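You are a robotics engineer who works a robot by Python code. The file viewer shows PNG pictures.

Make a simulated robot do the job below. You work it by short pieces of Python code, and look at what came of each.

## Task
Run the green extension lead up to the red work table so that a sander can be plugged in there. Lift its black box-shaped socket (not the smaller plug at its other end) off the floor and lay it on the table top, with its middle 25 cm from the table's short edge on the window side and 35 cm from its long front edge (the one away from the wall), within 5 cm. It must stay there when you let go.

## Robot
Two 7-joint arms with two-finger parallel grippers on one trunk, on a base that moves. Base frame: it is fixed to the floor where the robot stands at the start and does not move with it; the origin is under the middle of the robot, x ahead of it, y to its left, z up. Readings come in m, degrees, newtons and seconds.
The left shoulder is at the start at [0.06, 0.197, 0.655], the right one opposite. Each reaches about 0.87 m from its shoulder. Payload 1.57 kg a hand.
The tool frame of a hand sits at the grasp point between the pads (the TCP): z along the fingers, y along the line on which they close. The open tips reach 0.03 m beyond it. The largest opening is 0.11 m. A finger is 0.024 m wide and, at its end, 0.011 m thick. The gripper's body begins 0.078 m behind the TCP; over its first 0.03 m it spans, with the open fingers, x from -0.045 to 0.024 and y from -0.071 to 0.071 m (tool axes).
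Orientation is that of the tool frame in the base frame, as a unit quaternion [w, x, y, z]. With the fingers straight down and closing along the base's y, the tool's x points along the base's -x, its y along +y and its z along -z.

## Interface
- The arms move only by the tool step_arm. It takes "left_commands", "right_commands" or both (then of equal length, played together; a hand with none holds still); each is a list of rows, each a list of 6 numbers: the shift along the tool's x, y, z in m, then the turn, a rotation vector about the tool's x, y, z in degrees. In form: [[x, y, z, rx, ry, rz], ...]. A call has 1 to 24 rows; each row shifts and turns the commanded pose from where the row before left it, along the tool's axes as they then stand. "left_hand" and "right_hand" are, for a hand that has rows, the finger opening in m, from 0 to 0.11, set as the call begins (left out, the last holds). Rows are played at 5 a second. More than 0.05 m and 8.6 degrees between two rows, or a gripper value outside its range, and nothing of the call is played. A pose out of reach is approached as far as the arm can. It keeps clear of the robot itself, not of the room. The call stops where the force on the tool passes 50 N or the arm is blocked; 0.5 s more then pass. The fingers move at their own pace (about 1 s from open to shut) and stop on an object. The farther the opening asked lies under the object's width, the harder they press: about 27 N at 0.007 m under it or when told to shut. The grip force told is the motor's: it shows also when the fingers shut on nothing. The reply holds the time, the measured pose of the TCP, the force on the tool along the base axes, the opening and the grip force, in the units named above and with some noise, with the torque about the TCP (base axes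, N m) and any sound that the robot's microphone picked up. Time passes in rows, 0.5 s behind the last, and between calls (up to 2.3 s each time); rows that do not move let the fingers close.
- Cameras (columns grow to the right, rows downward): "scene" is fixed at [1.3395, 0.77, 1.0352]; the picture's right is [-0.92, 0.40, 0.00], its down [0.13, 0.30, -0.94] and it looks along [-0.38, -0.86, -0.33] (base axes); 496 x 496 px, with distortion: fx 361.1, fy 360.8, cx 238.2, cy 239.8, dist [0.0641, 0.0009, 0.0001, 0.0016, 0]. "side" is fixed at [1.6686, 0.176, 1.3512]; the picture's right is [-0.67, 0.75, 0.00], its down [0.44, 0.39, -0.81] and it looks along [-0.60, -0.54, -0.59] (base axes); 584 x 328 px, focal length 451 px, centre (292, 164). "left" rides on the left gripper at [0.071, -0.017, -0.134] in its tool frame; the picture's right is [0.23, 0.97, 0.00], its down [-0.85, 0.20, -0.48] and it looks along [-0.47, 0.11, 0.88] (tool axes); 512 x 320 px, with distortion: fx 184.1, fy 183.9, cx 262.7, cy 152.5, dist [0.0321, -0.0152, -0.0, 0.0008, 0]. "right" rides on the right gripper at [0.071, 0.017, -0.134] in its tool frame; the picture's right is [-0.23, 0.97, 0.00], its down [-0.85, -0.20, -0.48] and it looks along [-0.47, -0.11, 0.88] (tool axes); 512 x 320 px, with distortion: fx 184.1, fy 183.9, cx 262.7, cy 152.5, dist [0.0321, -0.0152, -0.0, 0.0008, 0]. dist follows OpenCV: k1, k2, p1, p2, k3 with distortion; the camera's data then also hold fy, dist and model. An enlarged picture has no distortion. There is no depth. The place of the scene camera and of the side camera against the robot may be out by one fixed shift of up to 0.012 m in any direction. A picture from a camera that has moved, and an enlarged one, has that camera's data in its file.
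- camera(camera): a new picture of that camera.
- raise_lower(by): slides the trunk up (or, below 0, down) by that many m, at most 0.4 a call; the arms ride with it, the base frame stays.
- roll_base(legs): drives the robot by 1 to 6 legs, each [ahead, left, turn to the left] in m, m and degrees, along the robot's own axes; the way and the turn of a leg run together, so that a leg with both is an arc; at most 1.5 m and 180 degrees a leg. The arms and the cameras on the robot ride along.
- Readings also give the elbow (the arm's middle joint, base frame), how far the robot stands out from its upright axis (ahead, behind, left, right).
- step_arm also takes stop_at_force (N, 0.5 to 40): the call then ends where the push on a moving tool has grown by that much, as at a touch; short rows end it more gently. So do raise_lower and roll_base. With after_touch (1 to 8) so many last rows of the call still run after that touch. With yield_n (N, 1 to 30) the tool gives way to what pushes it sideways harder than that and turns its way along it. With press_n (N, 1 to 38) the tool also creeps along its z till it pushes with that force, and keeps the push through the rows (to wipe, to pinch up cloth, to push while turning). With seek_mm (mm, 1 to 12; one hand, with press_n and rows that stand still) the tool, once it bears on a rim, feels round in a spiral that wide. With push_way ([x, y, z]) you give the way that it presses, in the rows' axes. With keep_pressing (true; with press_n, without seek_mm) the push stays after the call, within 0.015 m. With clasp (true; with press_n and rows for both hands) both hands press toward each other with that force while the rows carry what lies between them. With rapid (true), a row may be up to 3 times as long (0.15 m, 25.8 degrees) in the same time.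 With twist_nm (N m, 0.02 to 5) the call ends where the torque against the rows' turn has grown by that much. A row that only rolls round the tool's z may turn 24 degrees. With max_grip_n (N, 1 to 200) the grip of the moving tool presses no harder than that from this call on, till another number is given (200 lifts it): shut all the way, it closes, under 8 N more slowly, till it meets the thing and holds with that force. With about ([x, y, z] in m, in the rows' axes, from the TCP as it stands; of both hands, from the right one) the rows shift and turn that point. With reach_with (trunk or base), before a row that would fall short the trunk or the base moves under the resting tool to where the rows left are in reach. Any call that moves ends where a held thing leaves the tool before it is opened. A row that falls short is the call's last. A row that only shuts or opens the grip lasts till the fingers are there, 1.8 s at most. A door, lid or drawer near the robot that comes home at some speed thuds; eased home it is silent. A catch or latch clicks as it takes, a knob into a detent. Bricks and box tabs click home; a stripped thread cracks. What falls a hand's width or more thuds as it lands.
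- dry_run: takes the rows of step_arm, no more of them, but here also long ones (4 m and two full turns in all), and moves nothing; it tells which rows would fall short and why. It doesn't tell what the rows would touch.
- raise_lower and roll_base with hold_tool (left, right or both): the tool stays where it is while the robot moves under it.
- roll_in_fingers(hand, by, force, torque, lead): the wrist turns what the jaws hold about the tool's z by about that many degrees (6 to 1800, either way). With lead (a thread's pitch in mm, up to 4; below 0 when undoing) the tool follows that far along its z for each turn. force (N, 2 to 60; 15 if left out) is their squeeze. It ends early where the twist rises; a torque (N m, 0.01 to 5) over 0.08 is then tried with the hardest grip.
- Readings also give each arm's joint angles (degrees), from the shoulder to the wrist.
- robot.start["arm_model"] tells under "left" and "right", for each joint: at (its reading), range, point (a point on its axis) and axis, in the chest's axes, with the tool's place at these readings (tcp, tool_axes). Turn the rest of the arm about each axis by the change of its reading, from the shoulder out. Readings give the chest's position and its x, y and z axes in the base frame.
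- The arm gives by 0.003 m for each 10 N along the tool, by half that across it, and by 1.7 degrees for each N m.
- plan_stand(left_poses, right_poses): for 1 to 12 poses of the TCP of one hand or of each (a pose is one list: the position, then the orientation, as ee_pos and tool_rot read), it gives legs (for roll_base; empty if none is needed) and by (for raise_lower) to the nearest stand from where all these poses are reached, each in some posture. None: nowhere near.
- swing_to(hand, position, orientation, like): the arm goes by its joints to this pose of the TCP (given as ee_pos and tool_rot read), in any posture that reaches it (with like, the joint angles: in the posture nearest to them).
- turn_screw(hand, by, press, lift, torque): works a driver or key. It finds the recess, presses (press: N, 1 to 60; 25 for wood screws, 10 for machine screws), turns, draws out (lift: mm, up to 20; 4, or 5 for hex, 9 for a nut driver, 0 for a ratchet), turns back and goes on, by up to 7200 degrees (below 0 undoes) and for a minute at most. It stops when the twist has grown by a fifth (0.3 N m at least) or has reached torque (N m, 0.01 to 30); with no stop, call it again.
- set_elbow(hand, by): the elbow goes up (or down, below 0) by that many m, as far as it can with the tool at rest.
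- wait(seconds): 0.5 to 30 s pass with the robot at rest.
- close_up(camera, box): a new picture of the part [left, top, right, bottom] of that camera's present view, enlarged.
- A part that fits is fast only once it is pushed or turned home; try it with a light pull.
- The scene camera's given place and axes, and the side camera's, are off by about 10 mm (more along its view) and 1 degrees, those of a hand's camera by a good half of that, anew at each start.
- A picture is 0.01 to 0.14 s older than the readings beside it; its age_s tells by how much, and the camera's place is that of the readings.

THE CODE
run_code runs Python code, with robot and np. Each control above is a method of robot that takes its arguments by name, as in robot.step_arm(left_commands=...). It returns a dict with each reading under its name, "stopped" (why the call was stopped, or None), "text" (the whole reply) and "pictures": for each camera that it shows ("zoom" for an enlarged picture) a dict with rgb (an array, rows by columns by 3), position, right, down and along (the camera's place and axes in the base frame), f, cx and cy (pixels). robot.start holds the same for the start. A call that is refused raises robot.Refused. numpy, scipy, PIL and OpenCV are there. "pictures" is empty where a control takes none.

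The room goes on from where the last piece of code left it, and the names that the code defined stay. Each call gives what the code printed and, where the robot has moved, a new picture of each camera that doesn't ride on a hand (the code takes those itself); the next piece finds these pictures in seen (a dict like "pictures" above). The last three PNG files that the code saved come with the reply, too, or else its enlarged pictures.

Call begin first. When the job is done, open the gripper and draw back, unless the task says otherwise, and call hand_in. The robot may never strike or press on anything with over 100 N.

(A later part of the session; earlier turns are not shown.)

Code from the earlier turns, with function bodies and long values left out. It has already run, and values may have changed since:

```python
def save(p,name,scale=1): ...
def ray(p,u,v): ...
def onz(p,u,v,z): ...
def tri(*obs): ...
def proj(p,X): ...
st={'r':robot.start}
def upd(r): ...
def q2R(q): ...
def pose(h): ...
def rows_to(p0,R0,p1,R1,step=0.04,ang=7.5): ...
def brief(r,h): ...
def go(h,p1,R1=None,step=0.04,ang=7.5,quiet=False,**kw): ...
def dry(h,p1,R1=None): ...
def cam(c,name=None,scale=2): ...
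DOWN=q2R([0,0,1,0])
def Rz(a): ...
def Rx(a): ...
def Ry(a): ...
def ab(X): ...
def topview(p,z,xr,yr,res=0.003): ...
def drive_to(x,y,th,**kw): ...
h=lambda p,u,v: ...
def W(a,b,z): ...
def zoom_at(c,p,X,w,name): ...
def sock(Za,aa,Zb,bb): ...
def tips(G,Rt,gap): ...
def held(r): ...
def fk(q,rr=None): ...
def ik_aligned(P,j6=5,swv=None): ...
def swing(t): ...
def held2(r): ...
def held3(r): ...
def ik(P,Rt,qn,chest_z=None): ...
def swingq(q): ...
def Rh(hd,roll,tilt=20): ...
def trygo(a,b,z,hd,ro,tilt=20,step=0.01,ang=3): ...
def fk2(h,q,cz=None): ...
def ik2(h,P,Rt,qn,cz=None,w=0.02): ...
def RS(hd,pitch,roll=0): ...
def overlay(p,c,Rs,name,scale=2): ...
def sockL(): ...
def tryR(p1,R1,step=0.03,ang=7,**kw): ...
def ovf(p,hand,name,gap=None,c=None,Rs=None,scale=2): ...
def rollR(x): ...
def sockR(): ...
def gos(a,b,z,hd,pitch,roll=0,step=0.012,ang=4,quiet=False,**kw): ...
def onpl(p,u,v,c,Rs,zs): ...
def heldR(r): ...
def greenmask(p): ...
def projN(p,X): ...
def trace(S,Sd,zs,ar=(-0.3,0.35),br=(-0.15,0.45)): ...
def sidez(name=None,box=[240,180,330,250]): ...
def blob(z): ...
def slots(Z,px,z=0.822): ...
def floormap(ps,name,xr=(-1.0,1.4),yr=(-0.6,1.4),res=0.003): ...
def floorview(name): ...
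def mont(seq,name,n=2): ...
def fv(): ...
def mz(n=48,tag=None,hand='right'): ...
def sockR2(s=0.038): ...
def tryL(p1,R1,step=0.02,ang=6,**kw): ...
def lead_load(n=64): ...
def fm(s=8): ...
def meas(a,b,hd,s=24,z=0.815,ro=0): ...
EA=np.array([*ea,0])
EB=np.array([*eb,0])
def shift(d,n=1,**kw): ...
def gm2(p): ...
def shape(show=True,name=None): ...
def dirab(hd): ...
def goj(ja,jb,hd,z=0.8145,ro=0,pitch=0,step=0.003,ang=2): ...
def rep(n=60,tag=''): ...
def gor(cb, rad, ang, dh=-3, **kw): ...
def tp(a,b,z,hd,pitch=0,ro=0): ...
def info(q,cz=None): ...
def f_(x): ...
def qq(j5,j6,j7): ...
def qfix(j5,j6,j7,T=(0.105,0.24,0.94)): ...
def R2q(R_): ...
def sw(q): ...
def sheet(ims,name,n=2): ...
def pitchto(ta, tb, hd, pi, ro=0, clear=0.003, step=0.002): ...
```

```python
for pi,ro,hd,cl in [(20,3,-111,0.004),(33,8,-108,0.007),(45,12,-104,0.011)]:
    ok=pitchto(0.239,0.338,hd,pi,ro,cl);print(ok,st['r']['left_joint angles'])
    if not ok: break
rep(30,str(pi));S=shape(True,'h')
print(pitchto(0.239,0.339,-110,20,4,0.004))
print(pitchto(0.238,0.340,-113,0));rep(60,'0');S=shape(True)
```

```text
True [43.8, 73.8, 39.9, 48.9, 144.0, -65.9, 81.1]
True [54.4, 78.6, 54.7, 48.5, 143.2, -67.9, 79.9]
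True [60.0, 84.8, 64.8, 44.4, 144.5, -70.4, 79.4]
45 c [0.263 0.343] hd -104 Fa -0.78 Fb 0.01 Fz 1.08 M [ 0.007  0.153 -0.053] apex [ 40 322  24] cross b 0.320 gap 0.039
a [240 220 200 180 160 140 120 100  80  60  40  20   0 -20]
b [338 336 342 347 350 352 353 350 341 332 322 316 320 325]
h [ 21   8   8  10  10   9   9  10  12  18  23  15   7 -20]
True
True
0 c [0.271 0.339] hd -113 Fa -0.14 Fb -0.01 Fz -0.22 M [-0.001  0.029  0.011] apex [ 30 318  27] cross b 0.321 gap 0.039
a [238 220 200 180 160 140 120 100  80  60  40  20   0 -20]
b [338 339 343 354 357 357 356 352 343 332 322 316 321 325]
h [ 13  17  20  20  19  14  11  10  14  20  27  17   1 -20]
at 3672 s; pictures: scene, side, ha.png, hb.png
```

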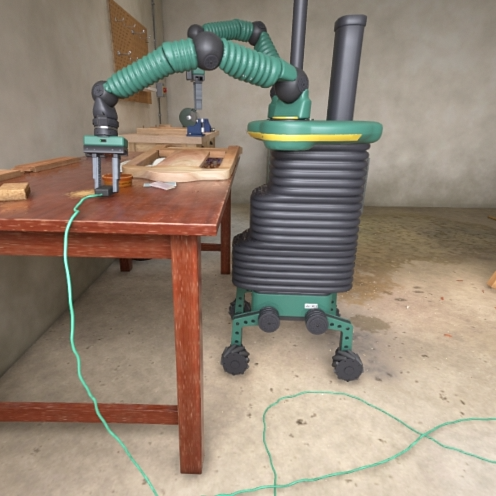

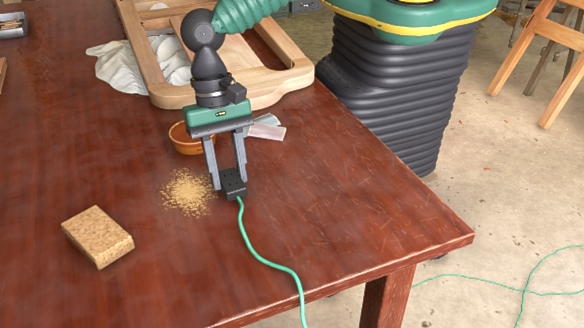

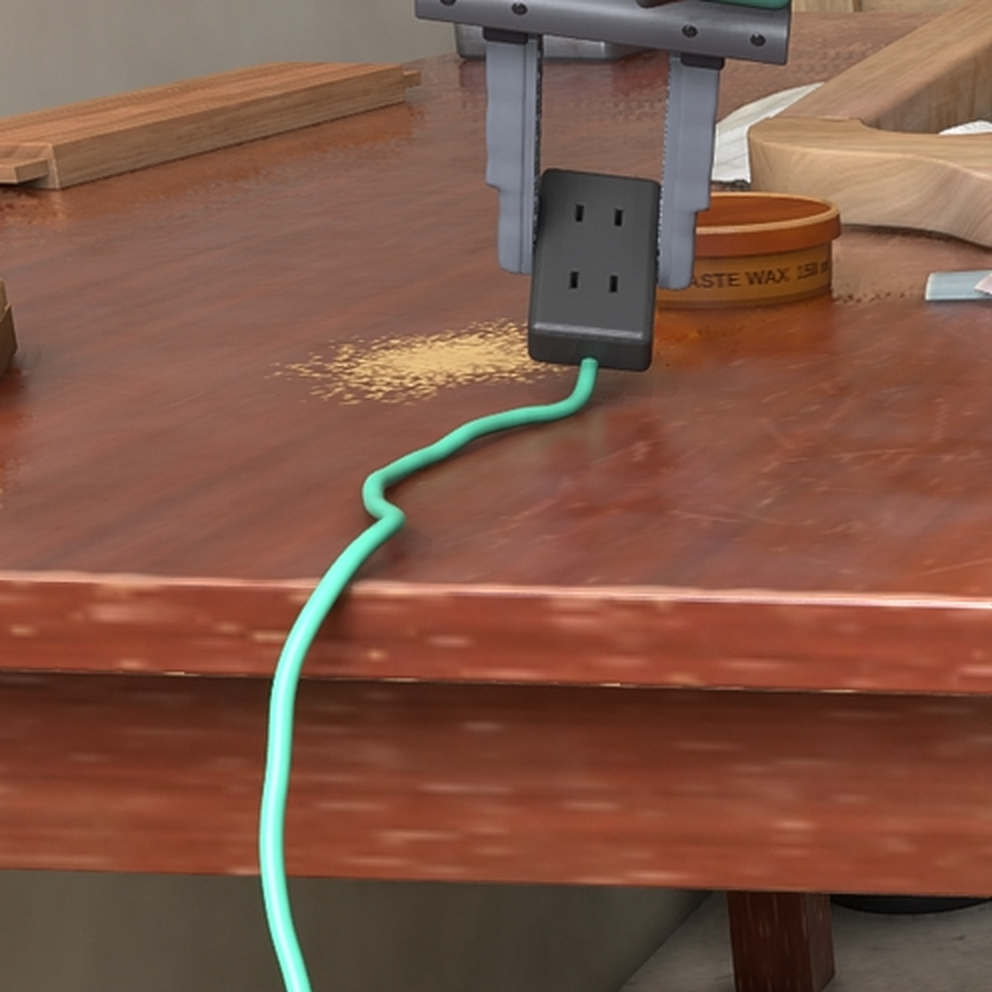

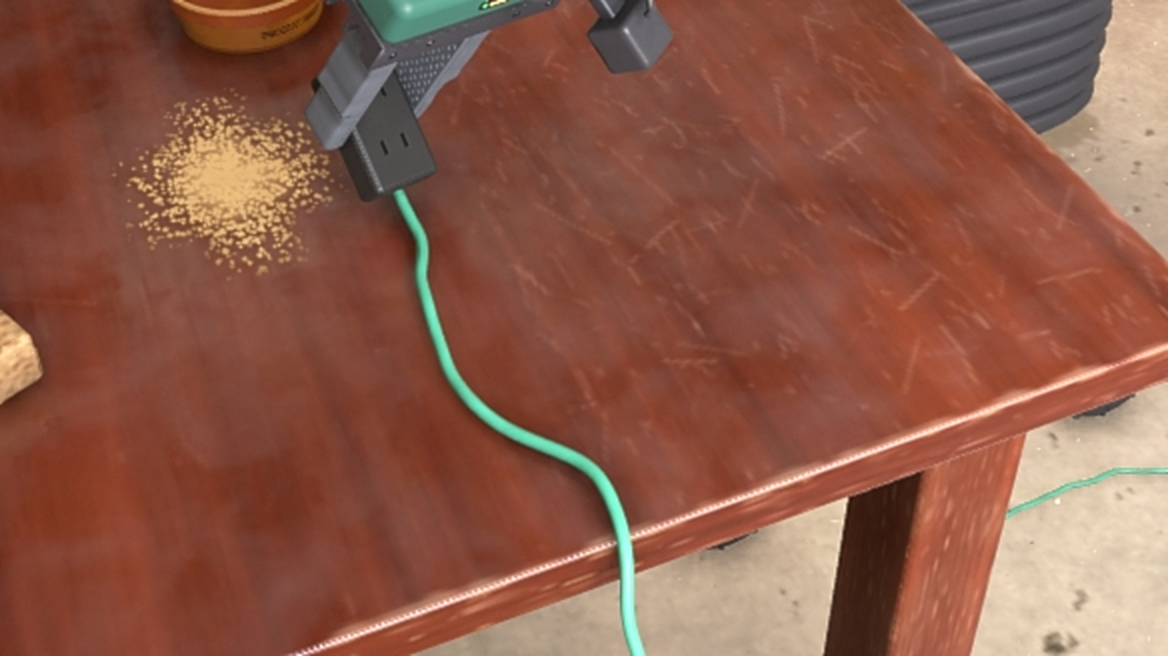

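```python
for ta,pi,ro,hd,cl in [(0.238,25,5,-110,0.005),(0.236,45,12,-104,0.013),(0.231,54,16,-100,0.018),(0.226,62,20,-96,0.022)]:
    ok=pitchto(ta,0.337,hd,pi,ro,cl);print(ok,st['r']['left_joint angles'],st['r']['left_finger_gap'])
    if not ok: break
rep(20,str(pi));S=shape(True,'h')
print(pitchto(0.236,0.338,-106,38,9,0.010))
print(pitchto(0.236,0.339,-110,20,4,0.004))
print(pitchto(0.235,0.340,-112,0));rep(80,'0');S=shape(True)
Ze=robot.close_up(camera='left',box=[206,75,366,185])['pictures']['zoom'];save(Ze,'zb.png',2)
```

```text
True [51.0, 79.0, 57.7, 47.8, 131.2, -71.1, 84.4] 0.039
True [59.9, 85.5, 67.0, 43.0, 142.3, -72.5, 79.6] 0.039
True [67.4, 89.0, 72.7, 48.0, 144.4, -67.8, 81.8] 0.039
True [73.1, 94.1, 79.5, 51.0, 143.1, -64.9, 85.3] 0.039
62 c [0.24 0.34] hd -96 Fa 0.89 Fb 0.05 Fz 1.25 M [ 0.001  0.07  -0.022] apex [226 335  30] cross b 0.323 gap 0.039
a [226 210 190 170 150 130 110  90  70  50  30  10 -10]
b [335 335 339 346 349 352 352 347 338 327 318 318 327]
h [ 30   8   9  11  10   9  10  11  15  22  26  11 -11]
True
True
True
0 c [0.268 0.341] hd -112 Fa -0.14 Fb -0.14 Fz -0.36 M [-0.009  0.01   0.017] apex [ 30 319  28] cross b 0.320 gap 0.039
a [235 220 200 180 160 140 120 100  80  60  40  20   0 -20]
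b [339 339 342 354 358 358 357 352 344 334 323 316 320 325]
h [ 14  16  19  22  22  17  13  11  14  21  28  17   1 -20]
at 3741 s; pictures: scene, side, ha.png, hb.png, zb.png
```

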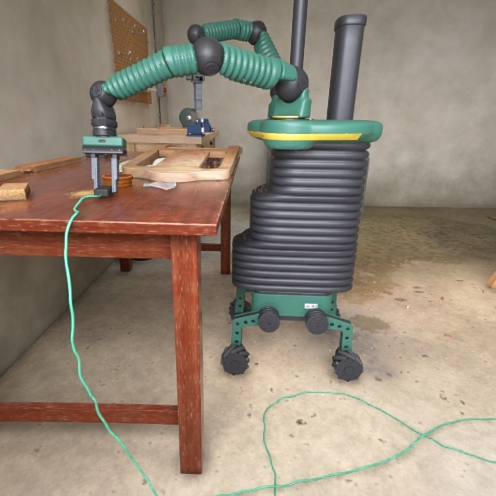

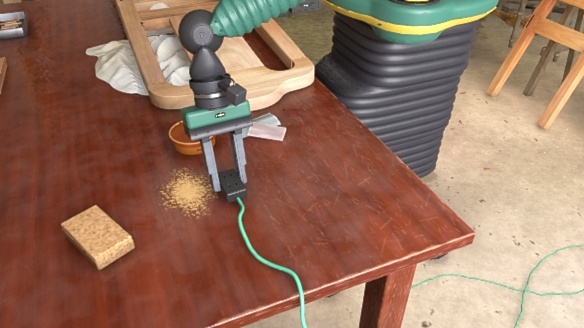

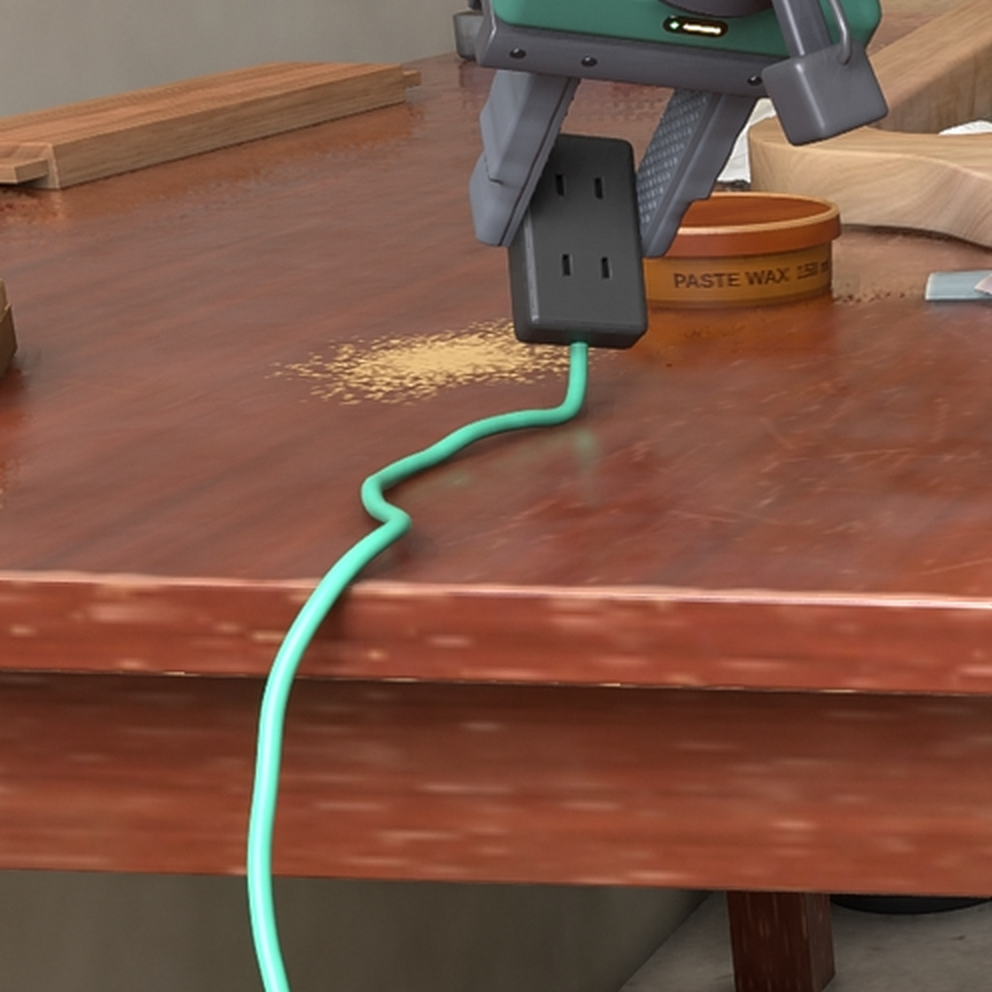

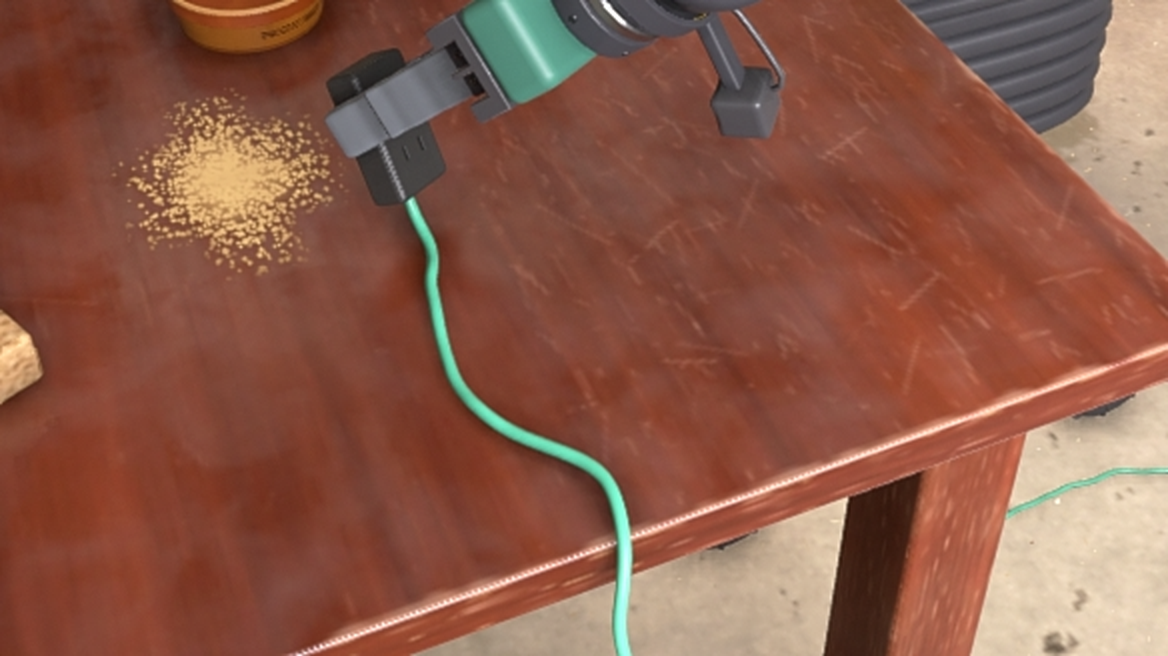

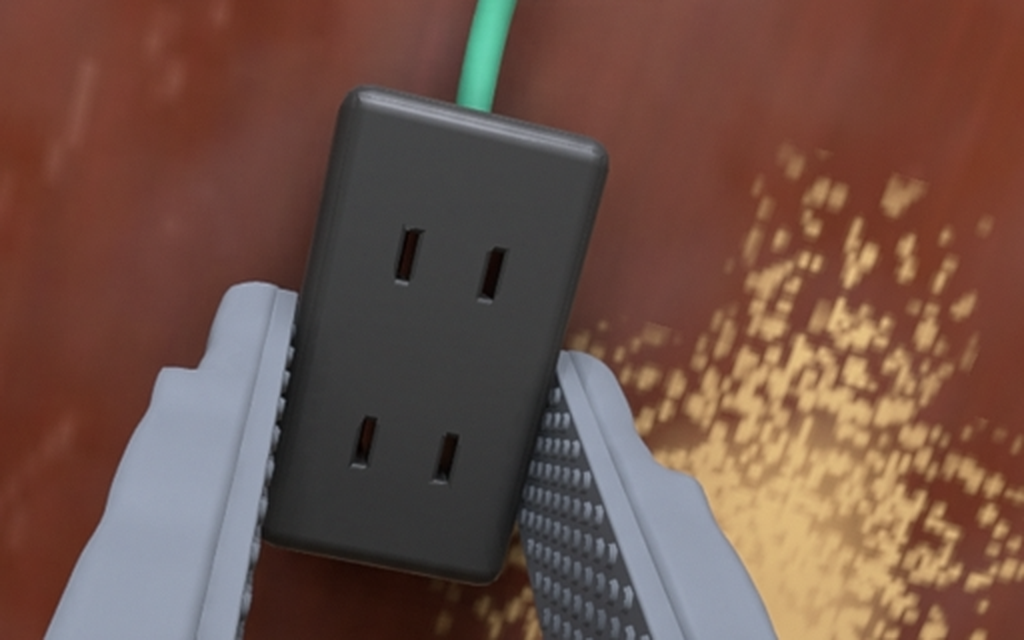

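```python
print(gos(0.266,0.342,0.819,-109,0,14,step=0.002,ang=2,quiet=True))
print(gos(0.265,0.343,0.8135,-108,0,0,step=0.002,ang=2,quiet=True))
F,M,S=rep(100,'0')
```

```text
True
True
0 c [0.266 0.345] hd -108 Fa 0.13 Fb -0.06 Fz -0.33 M [-0.011  0.012  0.006] apex [ 30 320  28] cross b 0.321 gap 0.039
at 3796 s; pictures: scene, side, 4793_zoom.png, 4794_zoom.png
```

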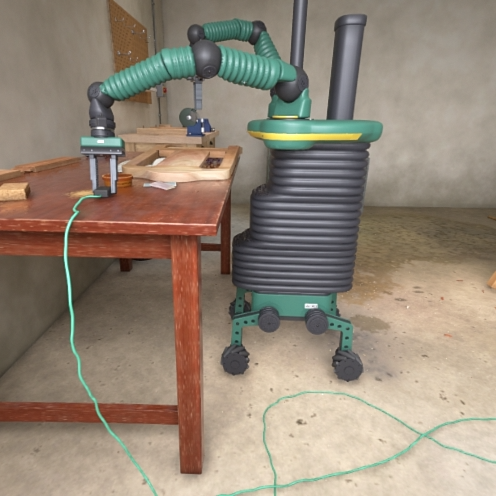

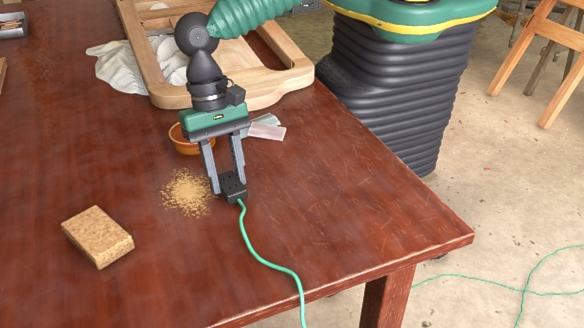

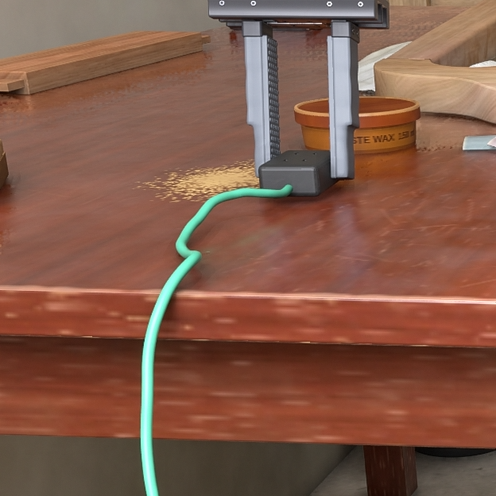

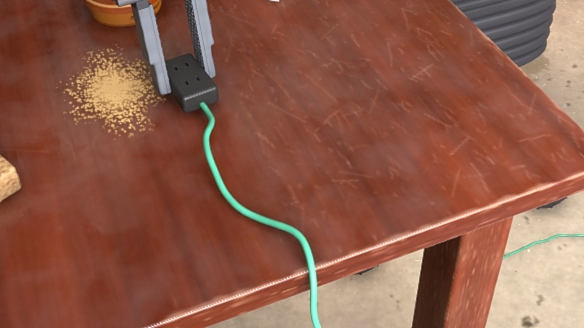

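```python
print(gos(0.268,0.343,0.823,-108,0,20,step=0.002,ang=2,quiet=True))
print(gos(0.268,0.343,0.833,-108,0,45,step=0.002,ang=2,quiet=False))
F,M,S=rep(40,'45')
print(gos(0.268,0.343,0.823,-108,0,20,step=0.002,ang=2,quiet=True))
print(gos(0.267,0.343,0.8135,-108,0,0,step=0.002,ang=2,quiet=False))
F,M,S=rep(100,'0');S=shape(True,'h')
```

```text
True
t 3801.8 stopped None | left [1.2567, -0.3316, 0.8488] [0.238, 0.714, 0.576, 0.319] F [-0.3, 0.1, -0.5] gap 0.039 grip 27.1 J [72.3, 77.0, 61.0, 108.8, 35.8, -48.3, 172.6] elbow [0.9054, -0.1315, 1.177]
True
45 c [0.267 0.342] hd -109 Fa -0.48 Fb -0.12 Fz -0.55 M [-0.017 -0.011  0.023] apex [170 347  46] cross b 0.322 gap 0.039
True
t 3827.4 stopped None | left [1.2736, -0.3378, 0.8373] [-0.075, 0.802, 0.584, 0.102] F [0.3, 0.2, -0.7] gap 0.039 grip 26.7 J [44.4, 83.5, 66.2, 54.1, 95.2, -78.8, 107.1] elbow [0.9791, -0.2653, 1.1459]
True
0 c [0.267 0.343] hd -108 Fa 0.12 Fb 0.02 Fz -0.34 M [-0.001  0.015  0.011] apex [ 30 319  28] cross b 0.321 gap 0.039
a [235 220 200 180 160 140 120 100  80  60  40  20   0 -20]
b [339 337 340 350 356 357 356 352 344 334 323 316 321 326]
h [ 13  15  18  22  22  18  14  11  13  19  27  17   1 -21]
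at 3878 s; pictures: scene, side, ha.png, hb.png
```

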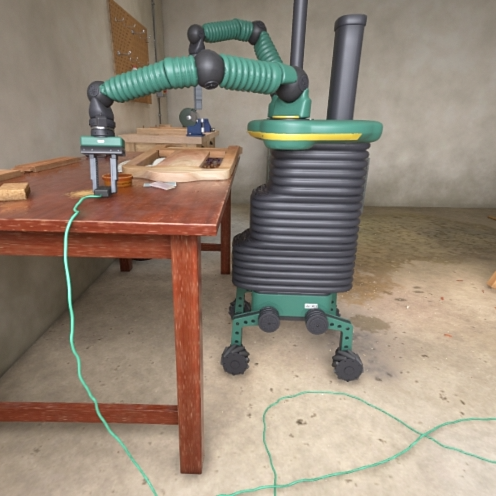

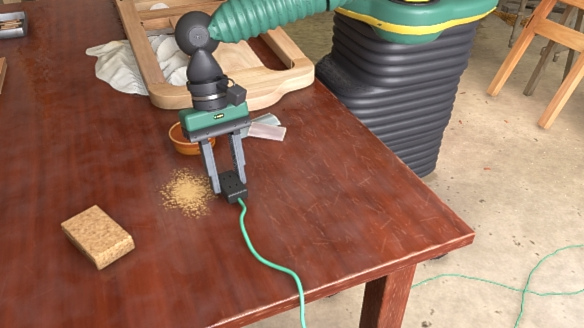

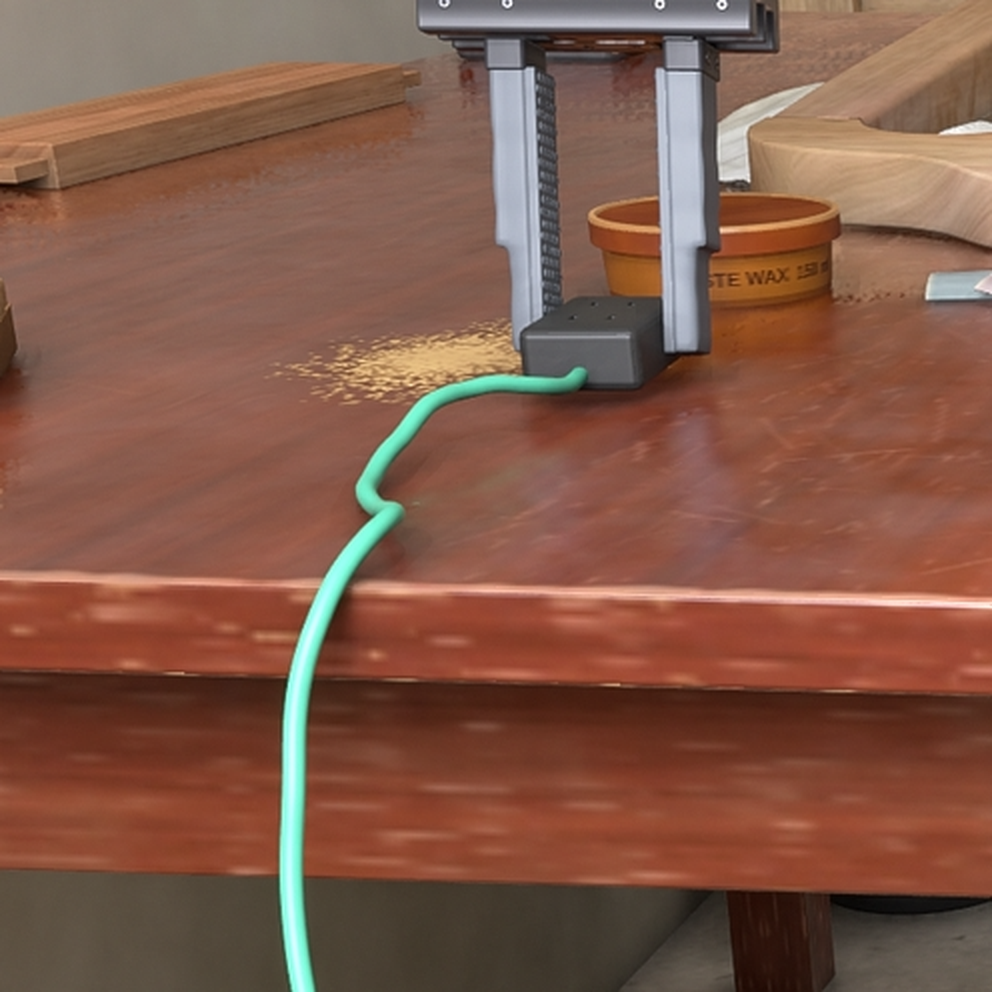

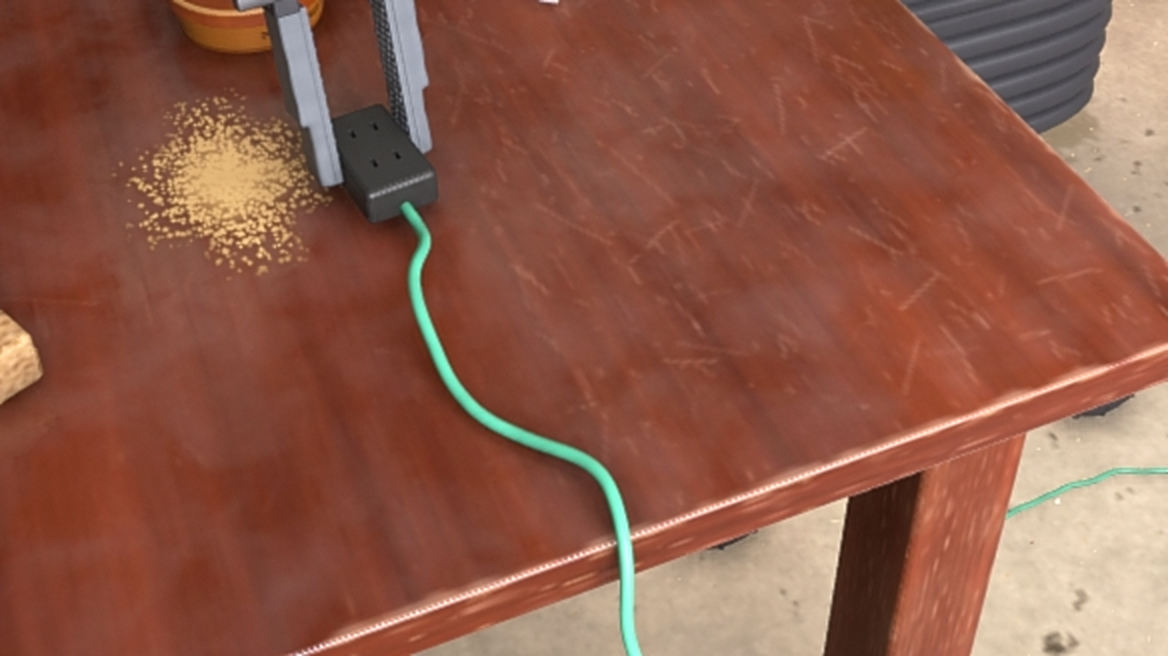

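```python
print(gos(0.267,0.345,0.8125,-105.5,0,0,step=0.001,ang=1,quiet=True))
p,R_=pose('left');r=go('left',p+[0,0,-0.004],R_,step=0.0005,stop_at_force=2)
print(fm(4),ab(sockL()[0]),sockL()[0][2])
r=upd(robot.step_arm(left_commands=[[0,0,0,0,0,0]]*6,left_hand=0.052));brief(r,'left')
r=upd(robot.wait(seconds=5));brief(r,'left')
Zc=robot.close_up(camera='left',box=[206,65,366,185])['pictures']['zoom'];save(Zc,'zb.png',2)
S=shape(True,'h')
```

```text
True
t 3881.2 stopped stopped in row 6 (left hand): the force on the tool changed by as much as was asked; the commanded pose now lies on the row's line, as far along as the tool got | left [1.2762, -0.3378, 0.8353] [-0.08, 0.79, 0.6, 0.102] F [-0.3, 0.0, 0.4] gap 0.039 grip 27.2 J [42.7, 84.4, 65.8, 50.8, 95.4, -79.5, 107.9] elbow [0.9778, -0.2715, 1.1388]
[-0.15  0.04  0.  ] [0.2667 0.3449] 0.8116826352122709
t 3886.7 stopped None | left [1.2763, -0.3381, 0.8353] [-0.08, 0.79, 0.6, 0.102] F [0.5, -0.1, 0.0] gap 0.0519 grip 0.0 J [42.6, 84.4, 65.8, 50.6, 95.5, -79.6, 107.8] elbow [0.9778, -0.2715, 1.1388]
t 3891.7 stopped None | left [1.2763, -0.3381, 0.8353] [-0.08, 0.79, 0.6, 0.102] F [0.4, -0.2, -0.7] gap 0.0519 grip 0.1 J [42.6, 84.4, 65.8, 50.6, 95.5, -79.6, 107.8] elbow [0.9778, -0.2715, 1.1388]
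a [235 220 200 180 160 140 120 100  80  60  40  20   0 -20]
b [340 334 335 345 351 352 353 350 342 333 322 316 322 327]
h [ 12  14  18  22  22  17  14  11  12  18  25  17   4 -22]
at 3892 s; pictures: scene, side, zb.png, ha.png, hb.png
```

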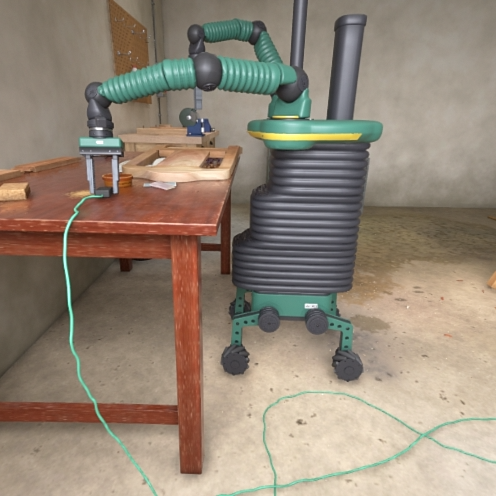

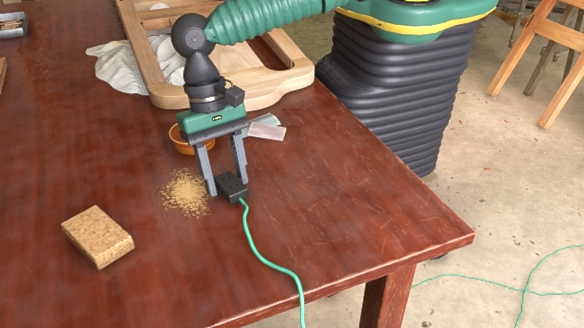

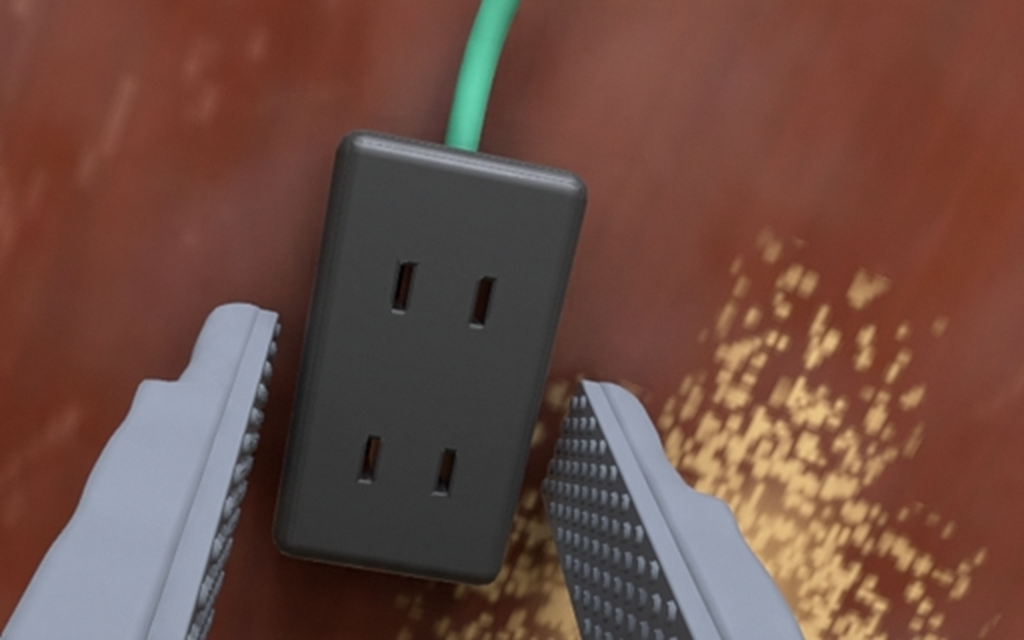

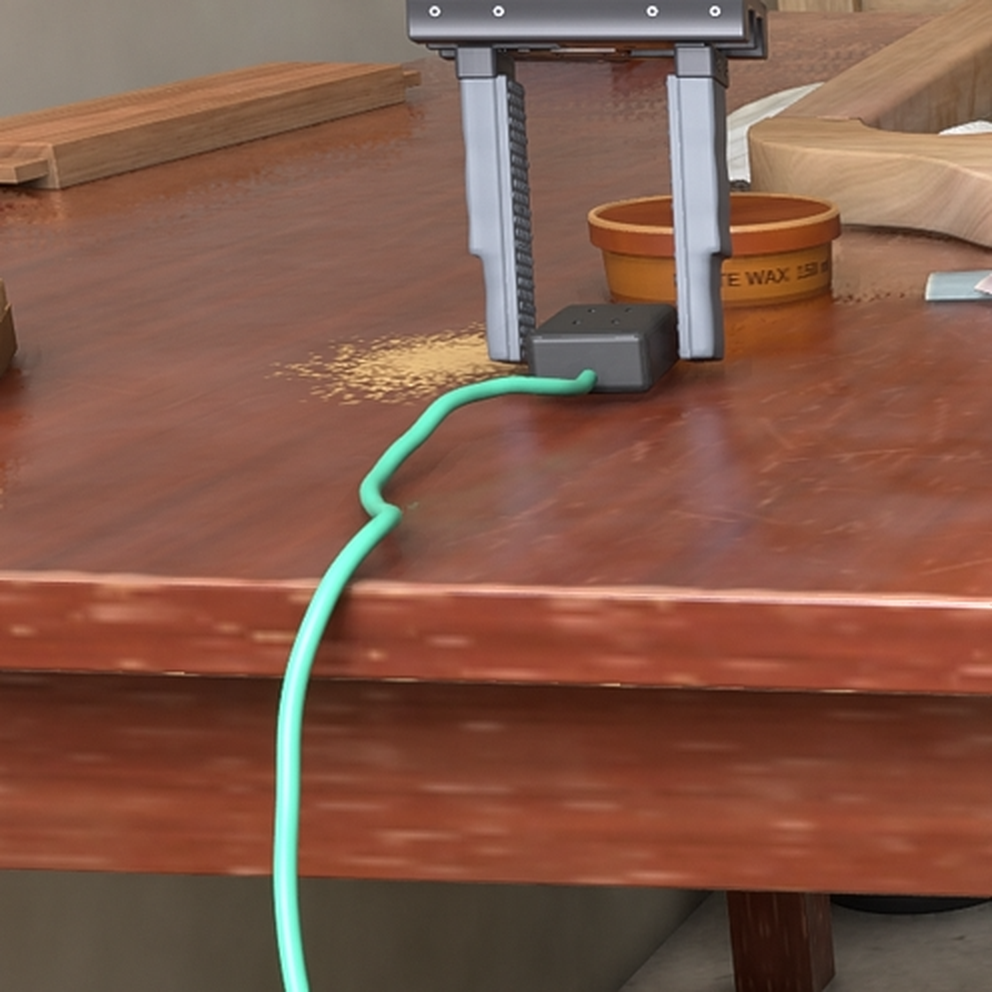

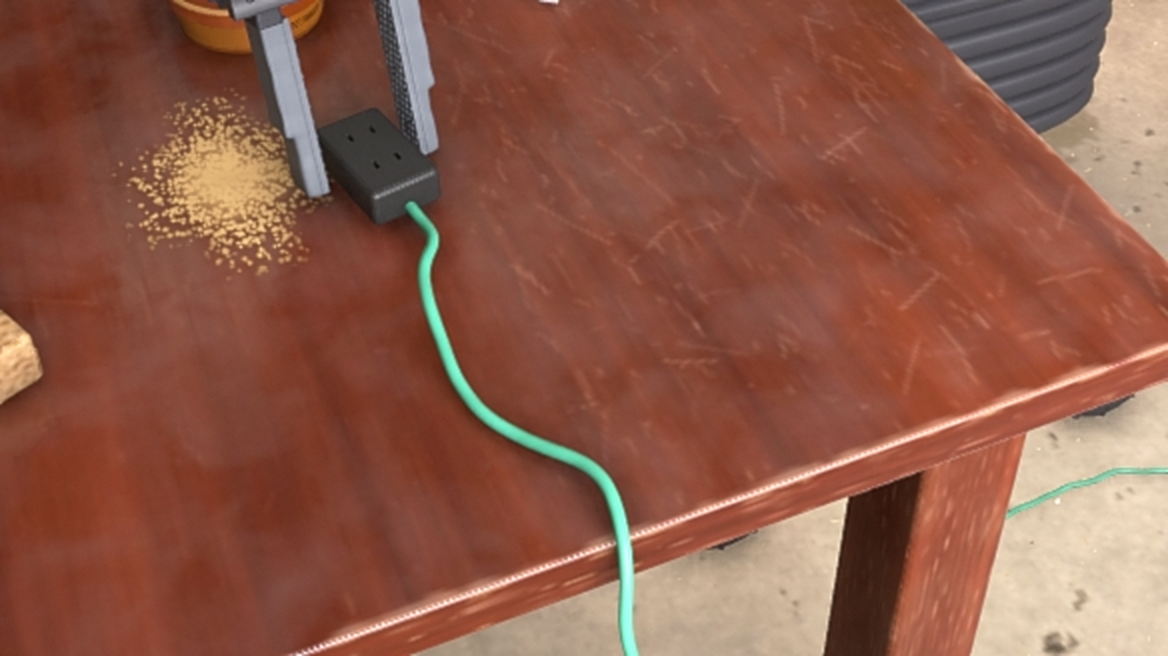

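```python
print(slots(Zc,[(404,286),(483,301),(370,459),(444,473)]))
r=upd(robot.step_arm(left_commands=[[0,0,0,0,0,0]]*4,left_hand=0.075))
p,R_=pose('left');r=go('left',p+[0,0,0.05],R_,step=0.008)
print(tryL(W(0.22,0.27,1.06),Rz(-105)*Ry(18)*DOWN,step=0.015))
B0=blob(sidez())
for i in range(3):
    upd(robot.wait(seconds=30));print(blob(sidez())-B0)
Pv=cam('left','l.png',2)
```

```text
spacing 0.0293 0.013 hd -104.2 raw [0.262  0.3487] corrected [0.265  0.3428]
(array([ 1.2774, -0.3267,  0.811 ]), np.float64(-104.2136845126304))
t 3894.9 stopped None | left [1.2771, -0.3373, 0.8861] [-0.08, 0.79, 0.6, 0.102] F [0.2, 0.1, 0.6] gap 0.075 grip 0.1 J [43.3, 79.6, 67.7, 51.5, 97.8, -83.7, 106.6] elbow [0.9753, -0.2718, 1.1645]
t 3898.3 stopped None | left [1.2283, -0.256, 1.059] [-0.092, 0.782, 0.603, 0.125] F [0.7, 0.6, 0.1] gap 0.075 grip 0.1 J [60.0, 59.6, 75.0, 66.0, 106.1, -93.7, 102.6] elbow [0.9174, -0.2082, 1.2706]
True
[0. 0.]
[0. 0.]
[0. 0.]
at 3988 s; pictures: scene, side, l.png
```

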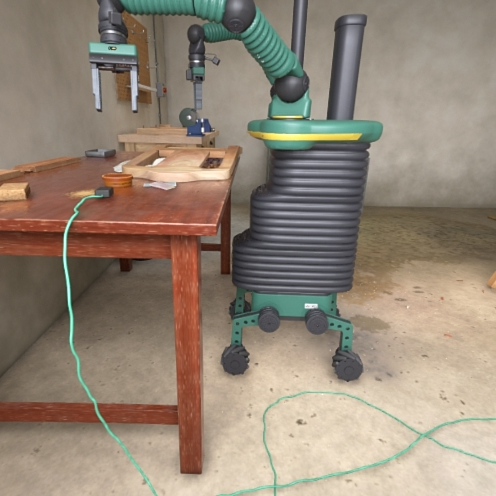

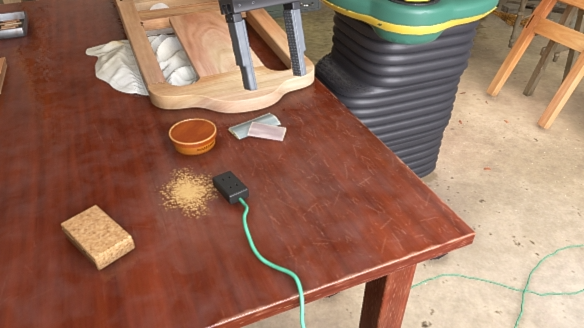

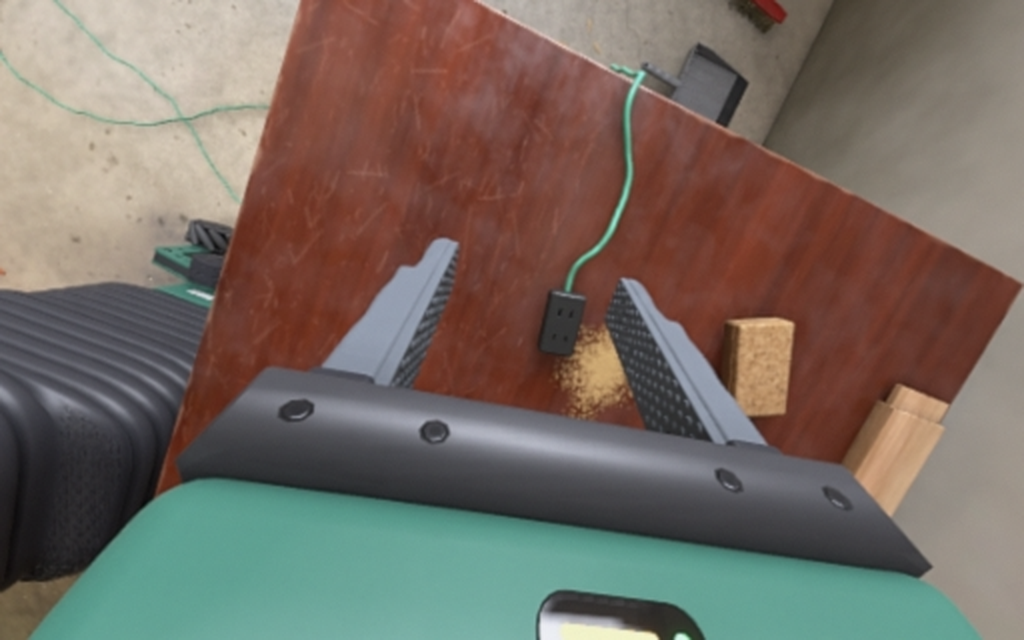

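```python
def line(pts,z=0.8):
    Q=np.array([onz(Pv,u/2,v/2,z)[:2] for u,v in pts]);m=Q.mean(0);d=np.linalg.svd(Q-m)[2][0];return m,np.array([-d[1],d[0]]),Q
cS=onz(Pv,563/2,324/2,0.822)[:2]
m1,n1,Q1=line([(478,1),(550,39),(700,116),(800,166),(900,218),(1000,271)])
m2,n2,Q2=line([(301,1),(271,105),(241,203),(212,305),(183,400),(160,480)])
print('to window edge',abs((cS-m1)@n1),'to front edge',abs((cS-m2)@n2),'angle',np.degrees(np.arccos(abs(n1@n2))),np.round((Q1-m1)@n1,4),np.round((Q2-m2)@n2,4))
print(tryL(W(0.02,0.10,1.08),Rz(-112)*Ry(32)*DOWN,step=0.02))
F2=cam('left','l.png',2)
```

```text
to window edge 0.25622904793507734 to front edge 0.34879325520989907 angle 89.61325464089768 [-0.0001 -0.0003  0.0001  0.0008 -0.0002 -0.0003] [ 0.0001  0.0004 -0.0008  0.0003 -0.0003  0.0003]
t 3991.6 stopped None | left [1.1619, -0.0023, 1.0811] [-0.158, 0.798, 0.534, 0.228] F [0.5, -0.3, -0.1] gap 0.075 grip 0.1 J [94.1, 54.5, 77.8, 82.0, 94.9, -78.6, 80.6] elbow [0.8003, -0.105, 1.295]
True
at 3992 s; pictures: scene, side, l.png
```

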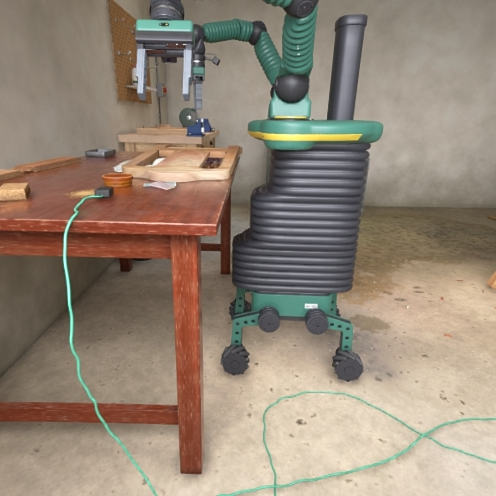

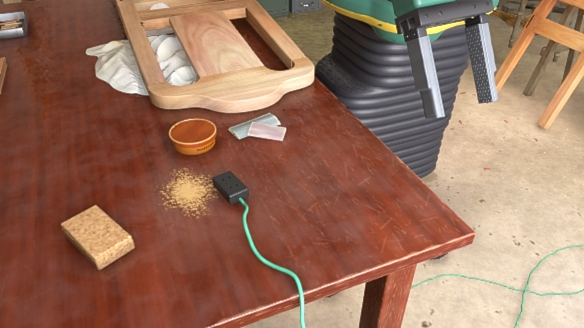

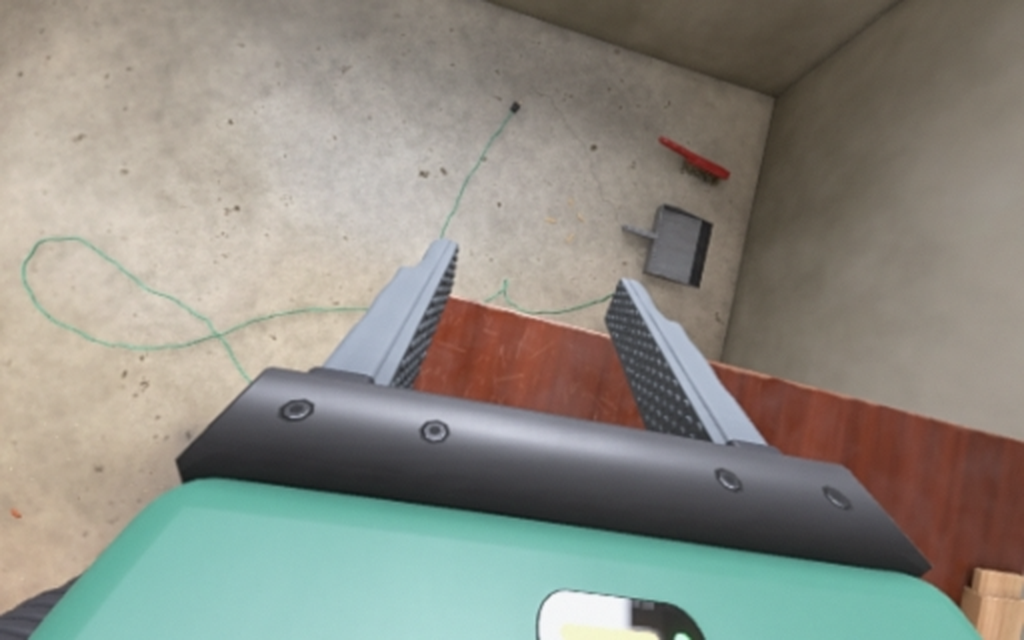

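```python
print('plug',ab(onz(F2,515/2,107/2,0.005)))
print(tryL(W(0.12,-0.05,1.08),Rz(-100)*Ry(20)*DOWN,step=0.02))
upd(robot.wait(seconds=30));r=upd(robot.wait(seconds=30));print(blob(sidez())-B0,r['left_finger_gap'],r['right_finger_gap'])
z=sidez('s.png',[150,110,400,300])
```

```text
plug [-0.7178  0.0094]
t 3994.0 stopped None | left [0.982, -0.0302, 1.0808] [-0.11, 0.753, 0.634, 0.137] F [-0.3, 0.0, -0.7] gap 0.075 grip 0.0 J [129.4, 47.3, 96.6, 110.7, 111.8, -79.7, 90.0] elbow [0.6563, -0.1066, 1.3394]
True
[0. 0.] 0.075 0.0462
at 4054 s; pictures: scene, side, s.png
```

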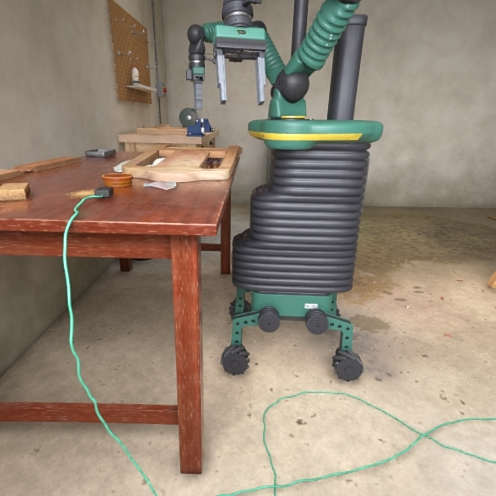

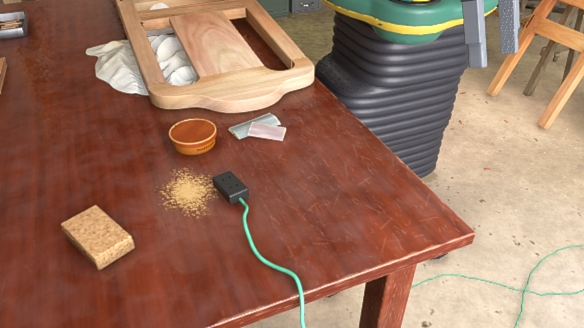

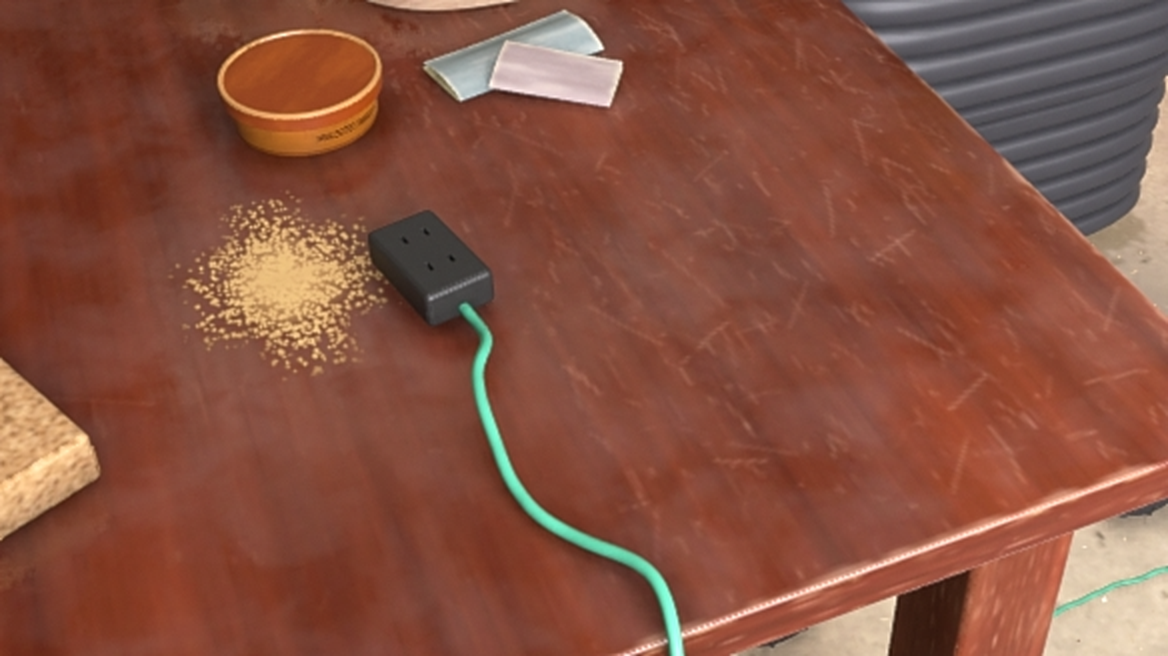

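Request:
hand_in()

```text
Handed in.
```

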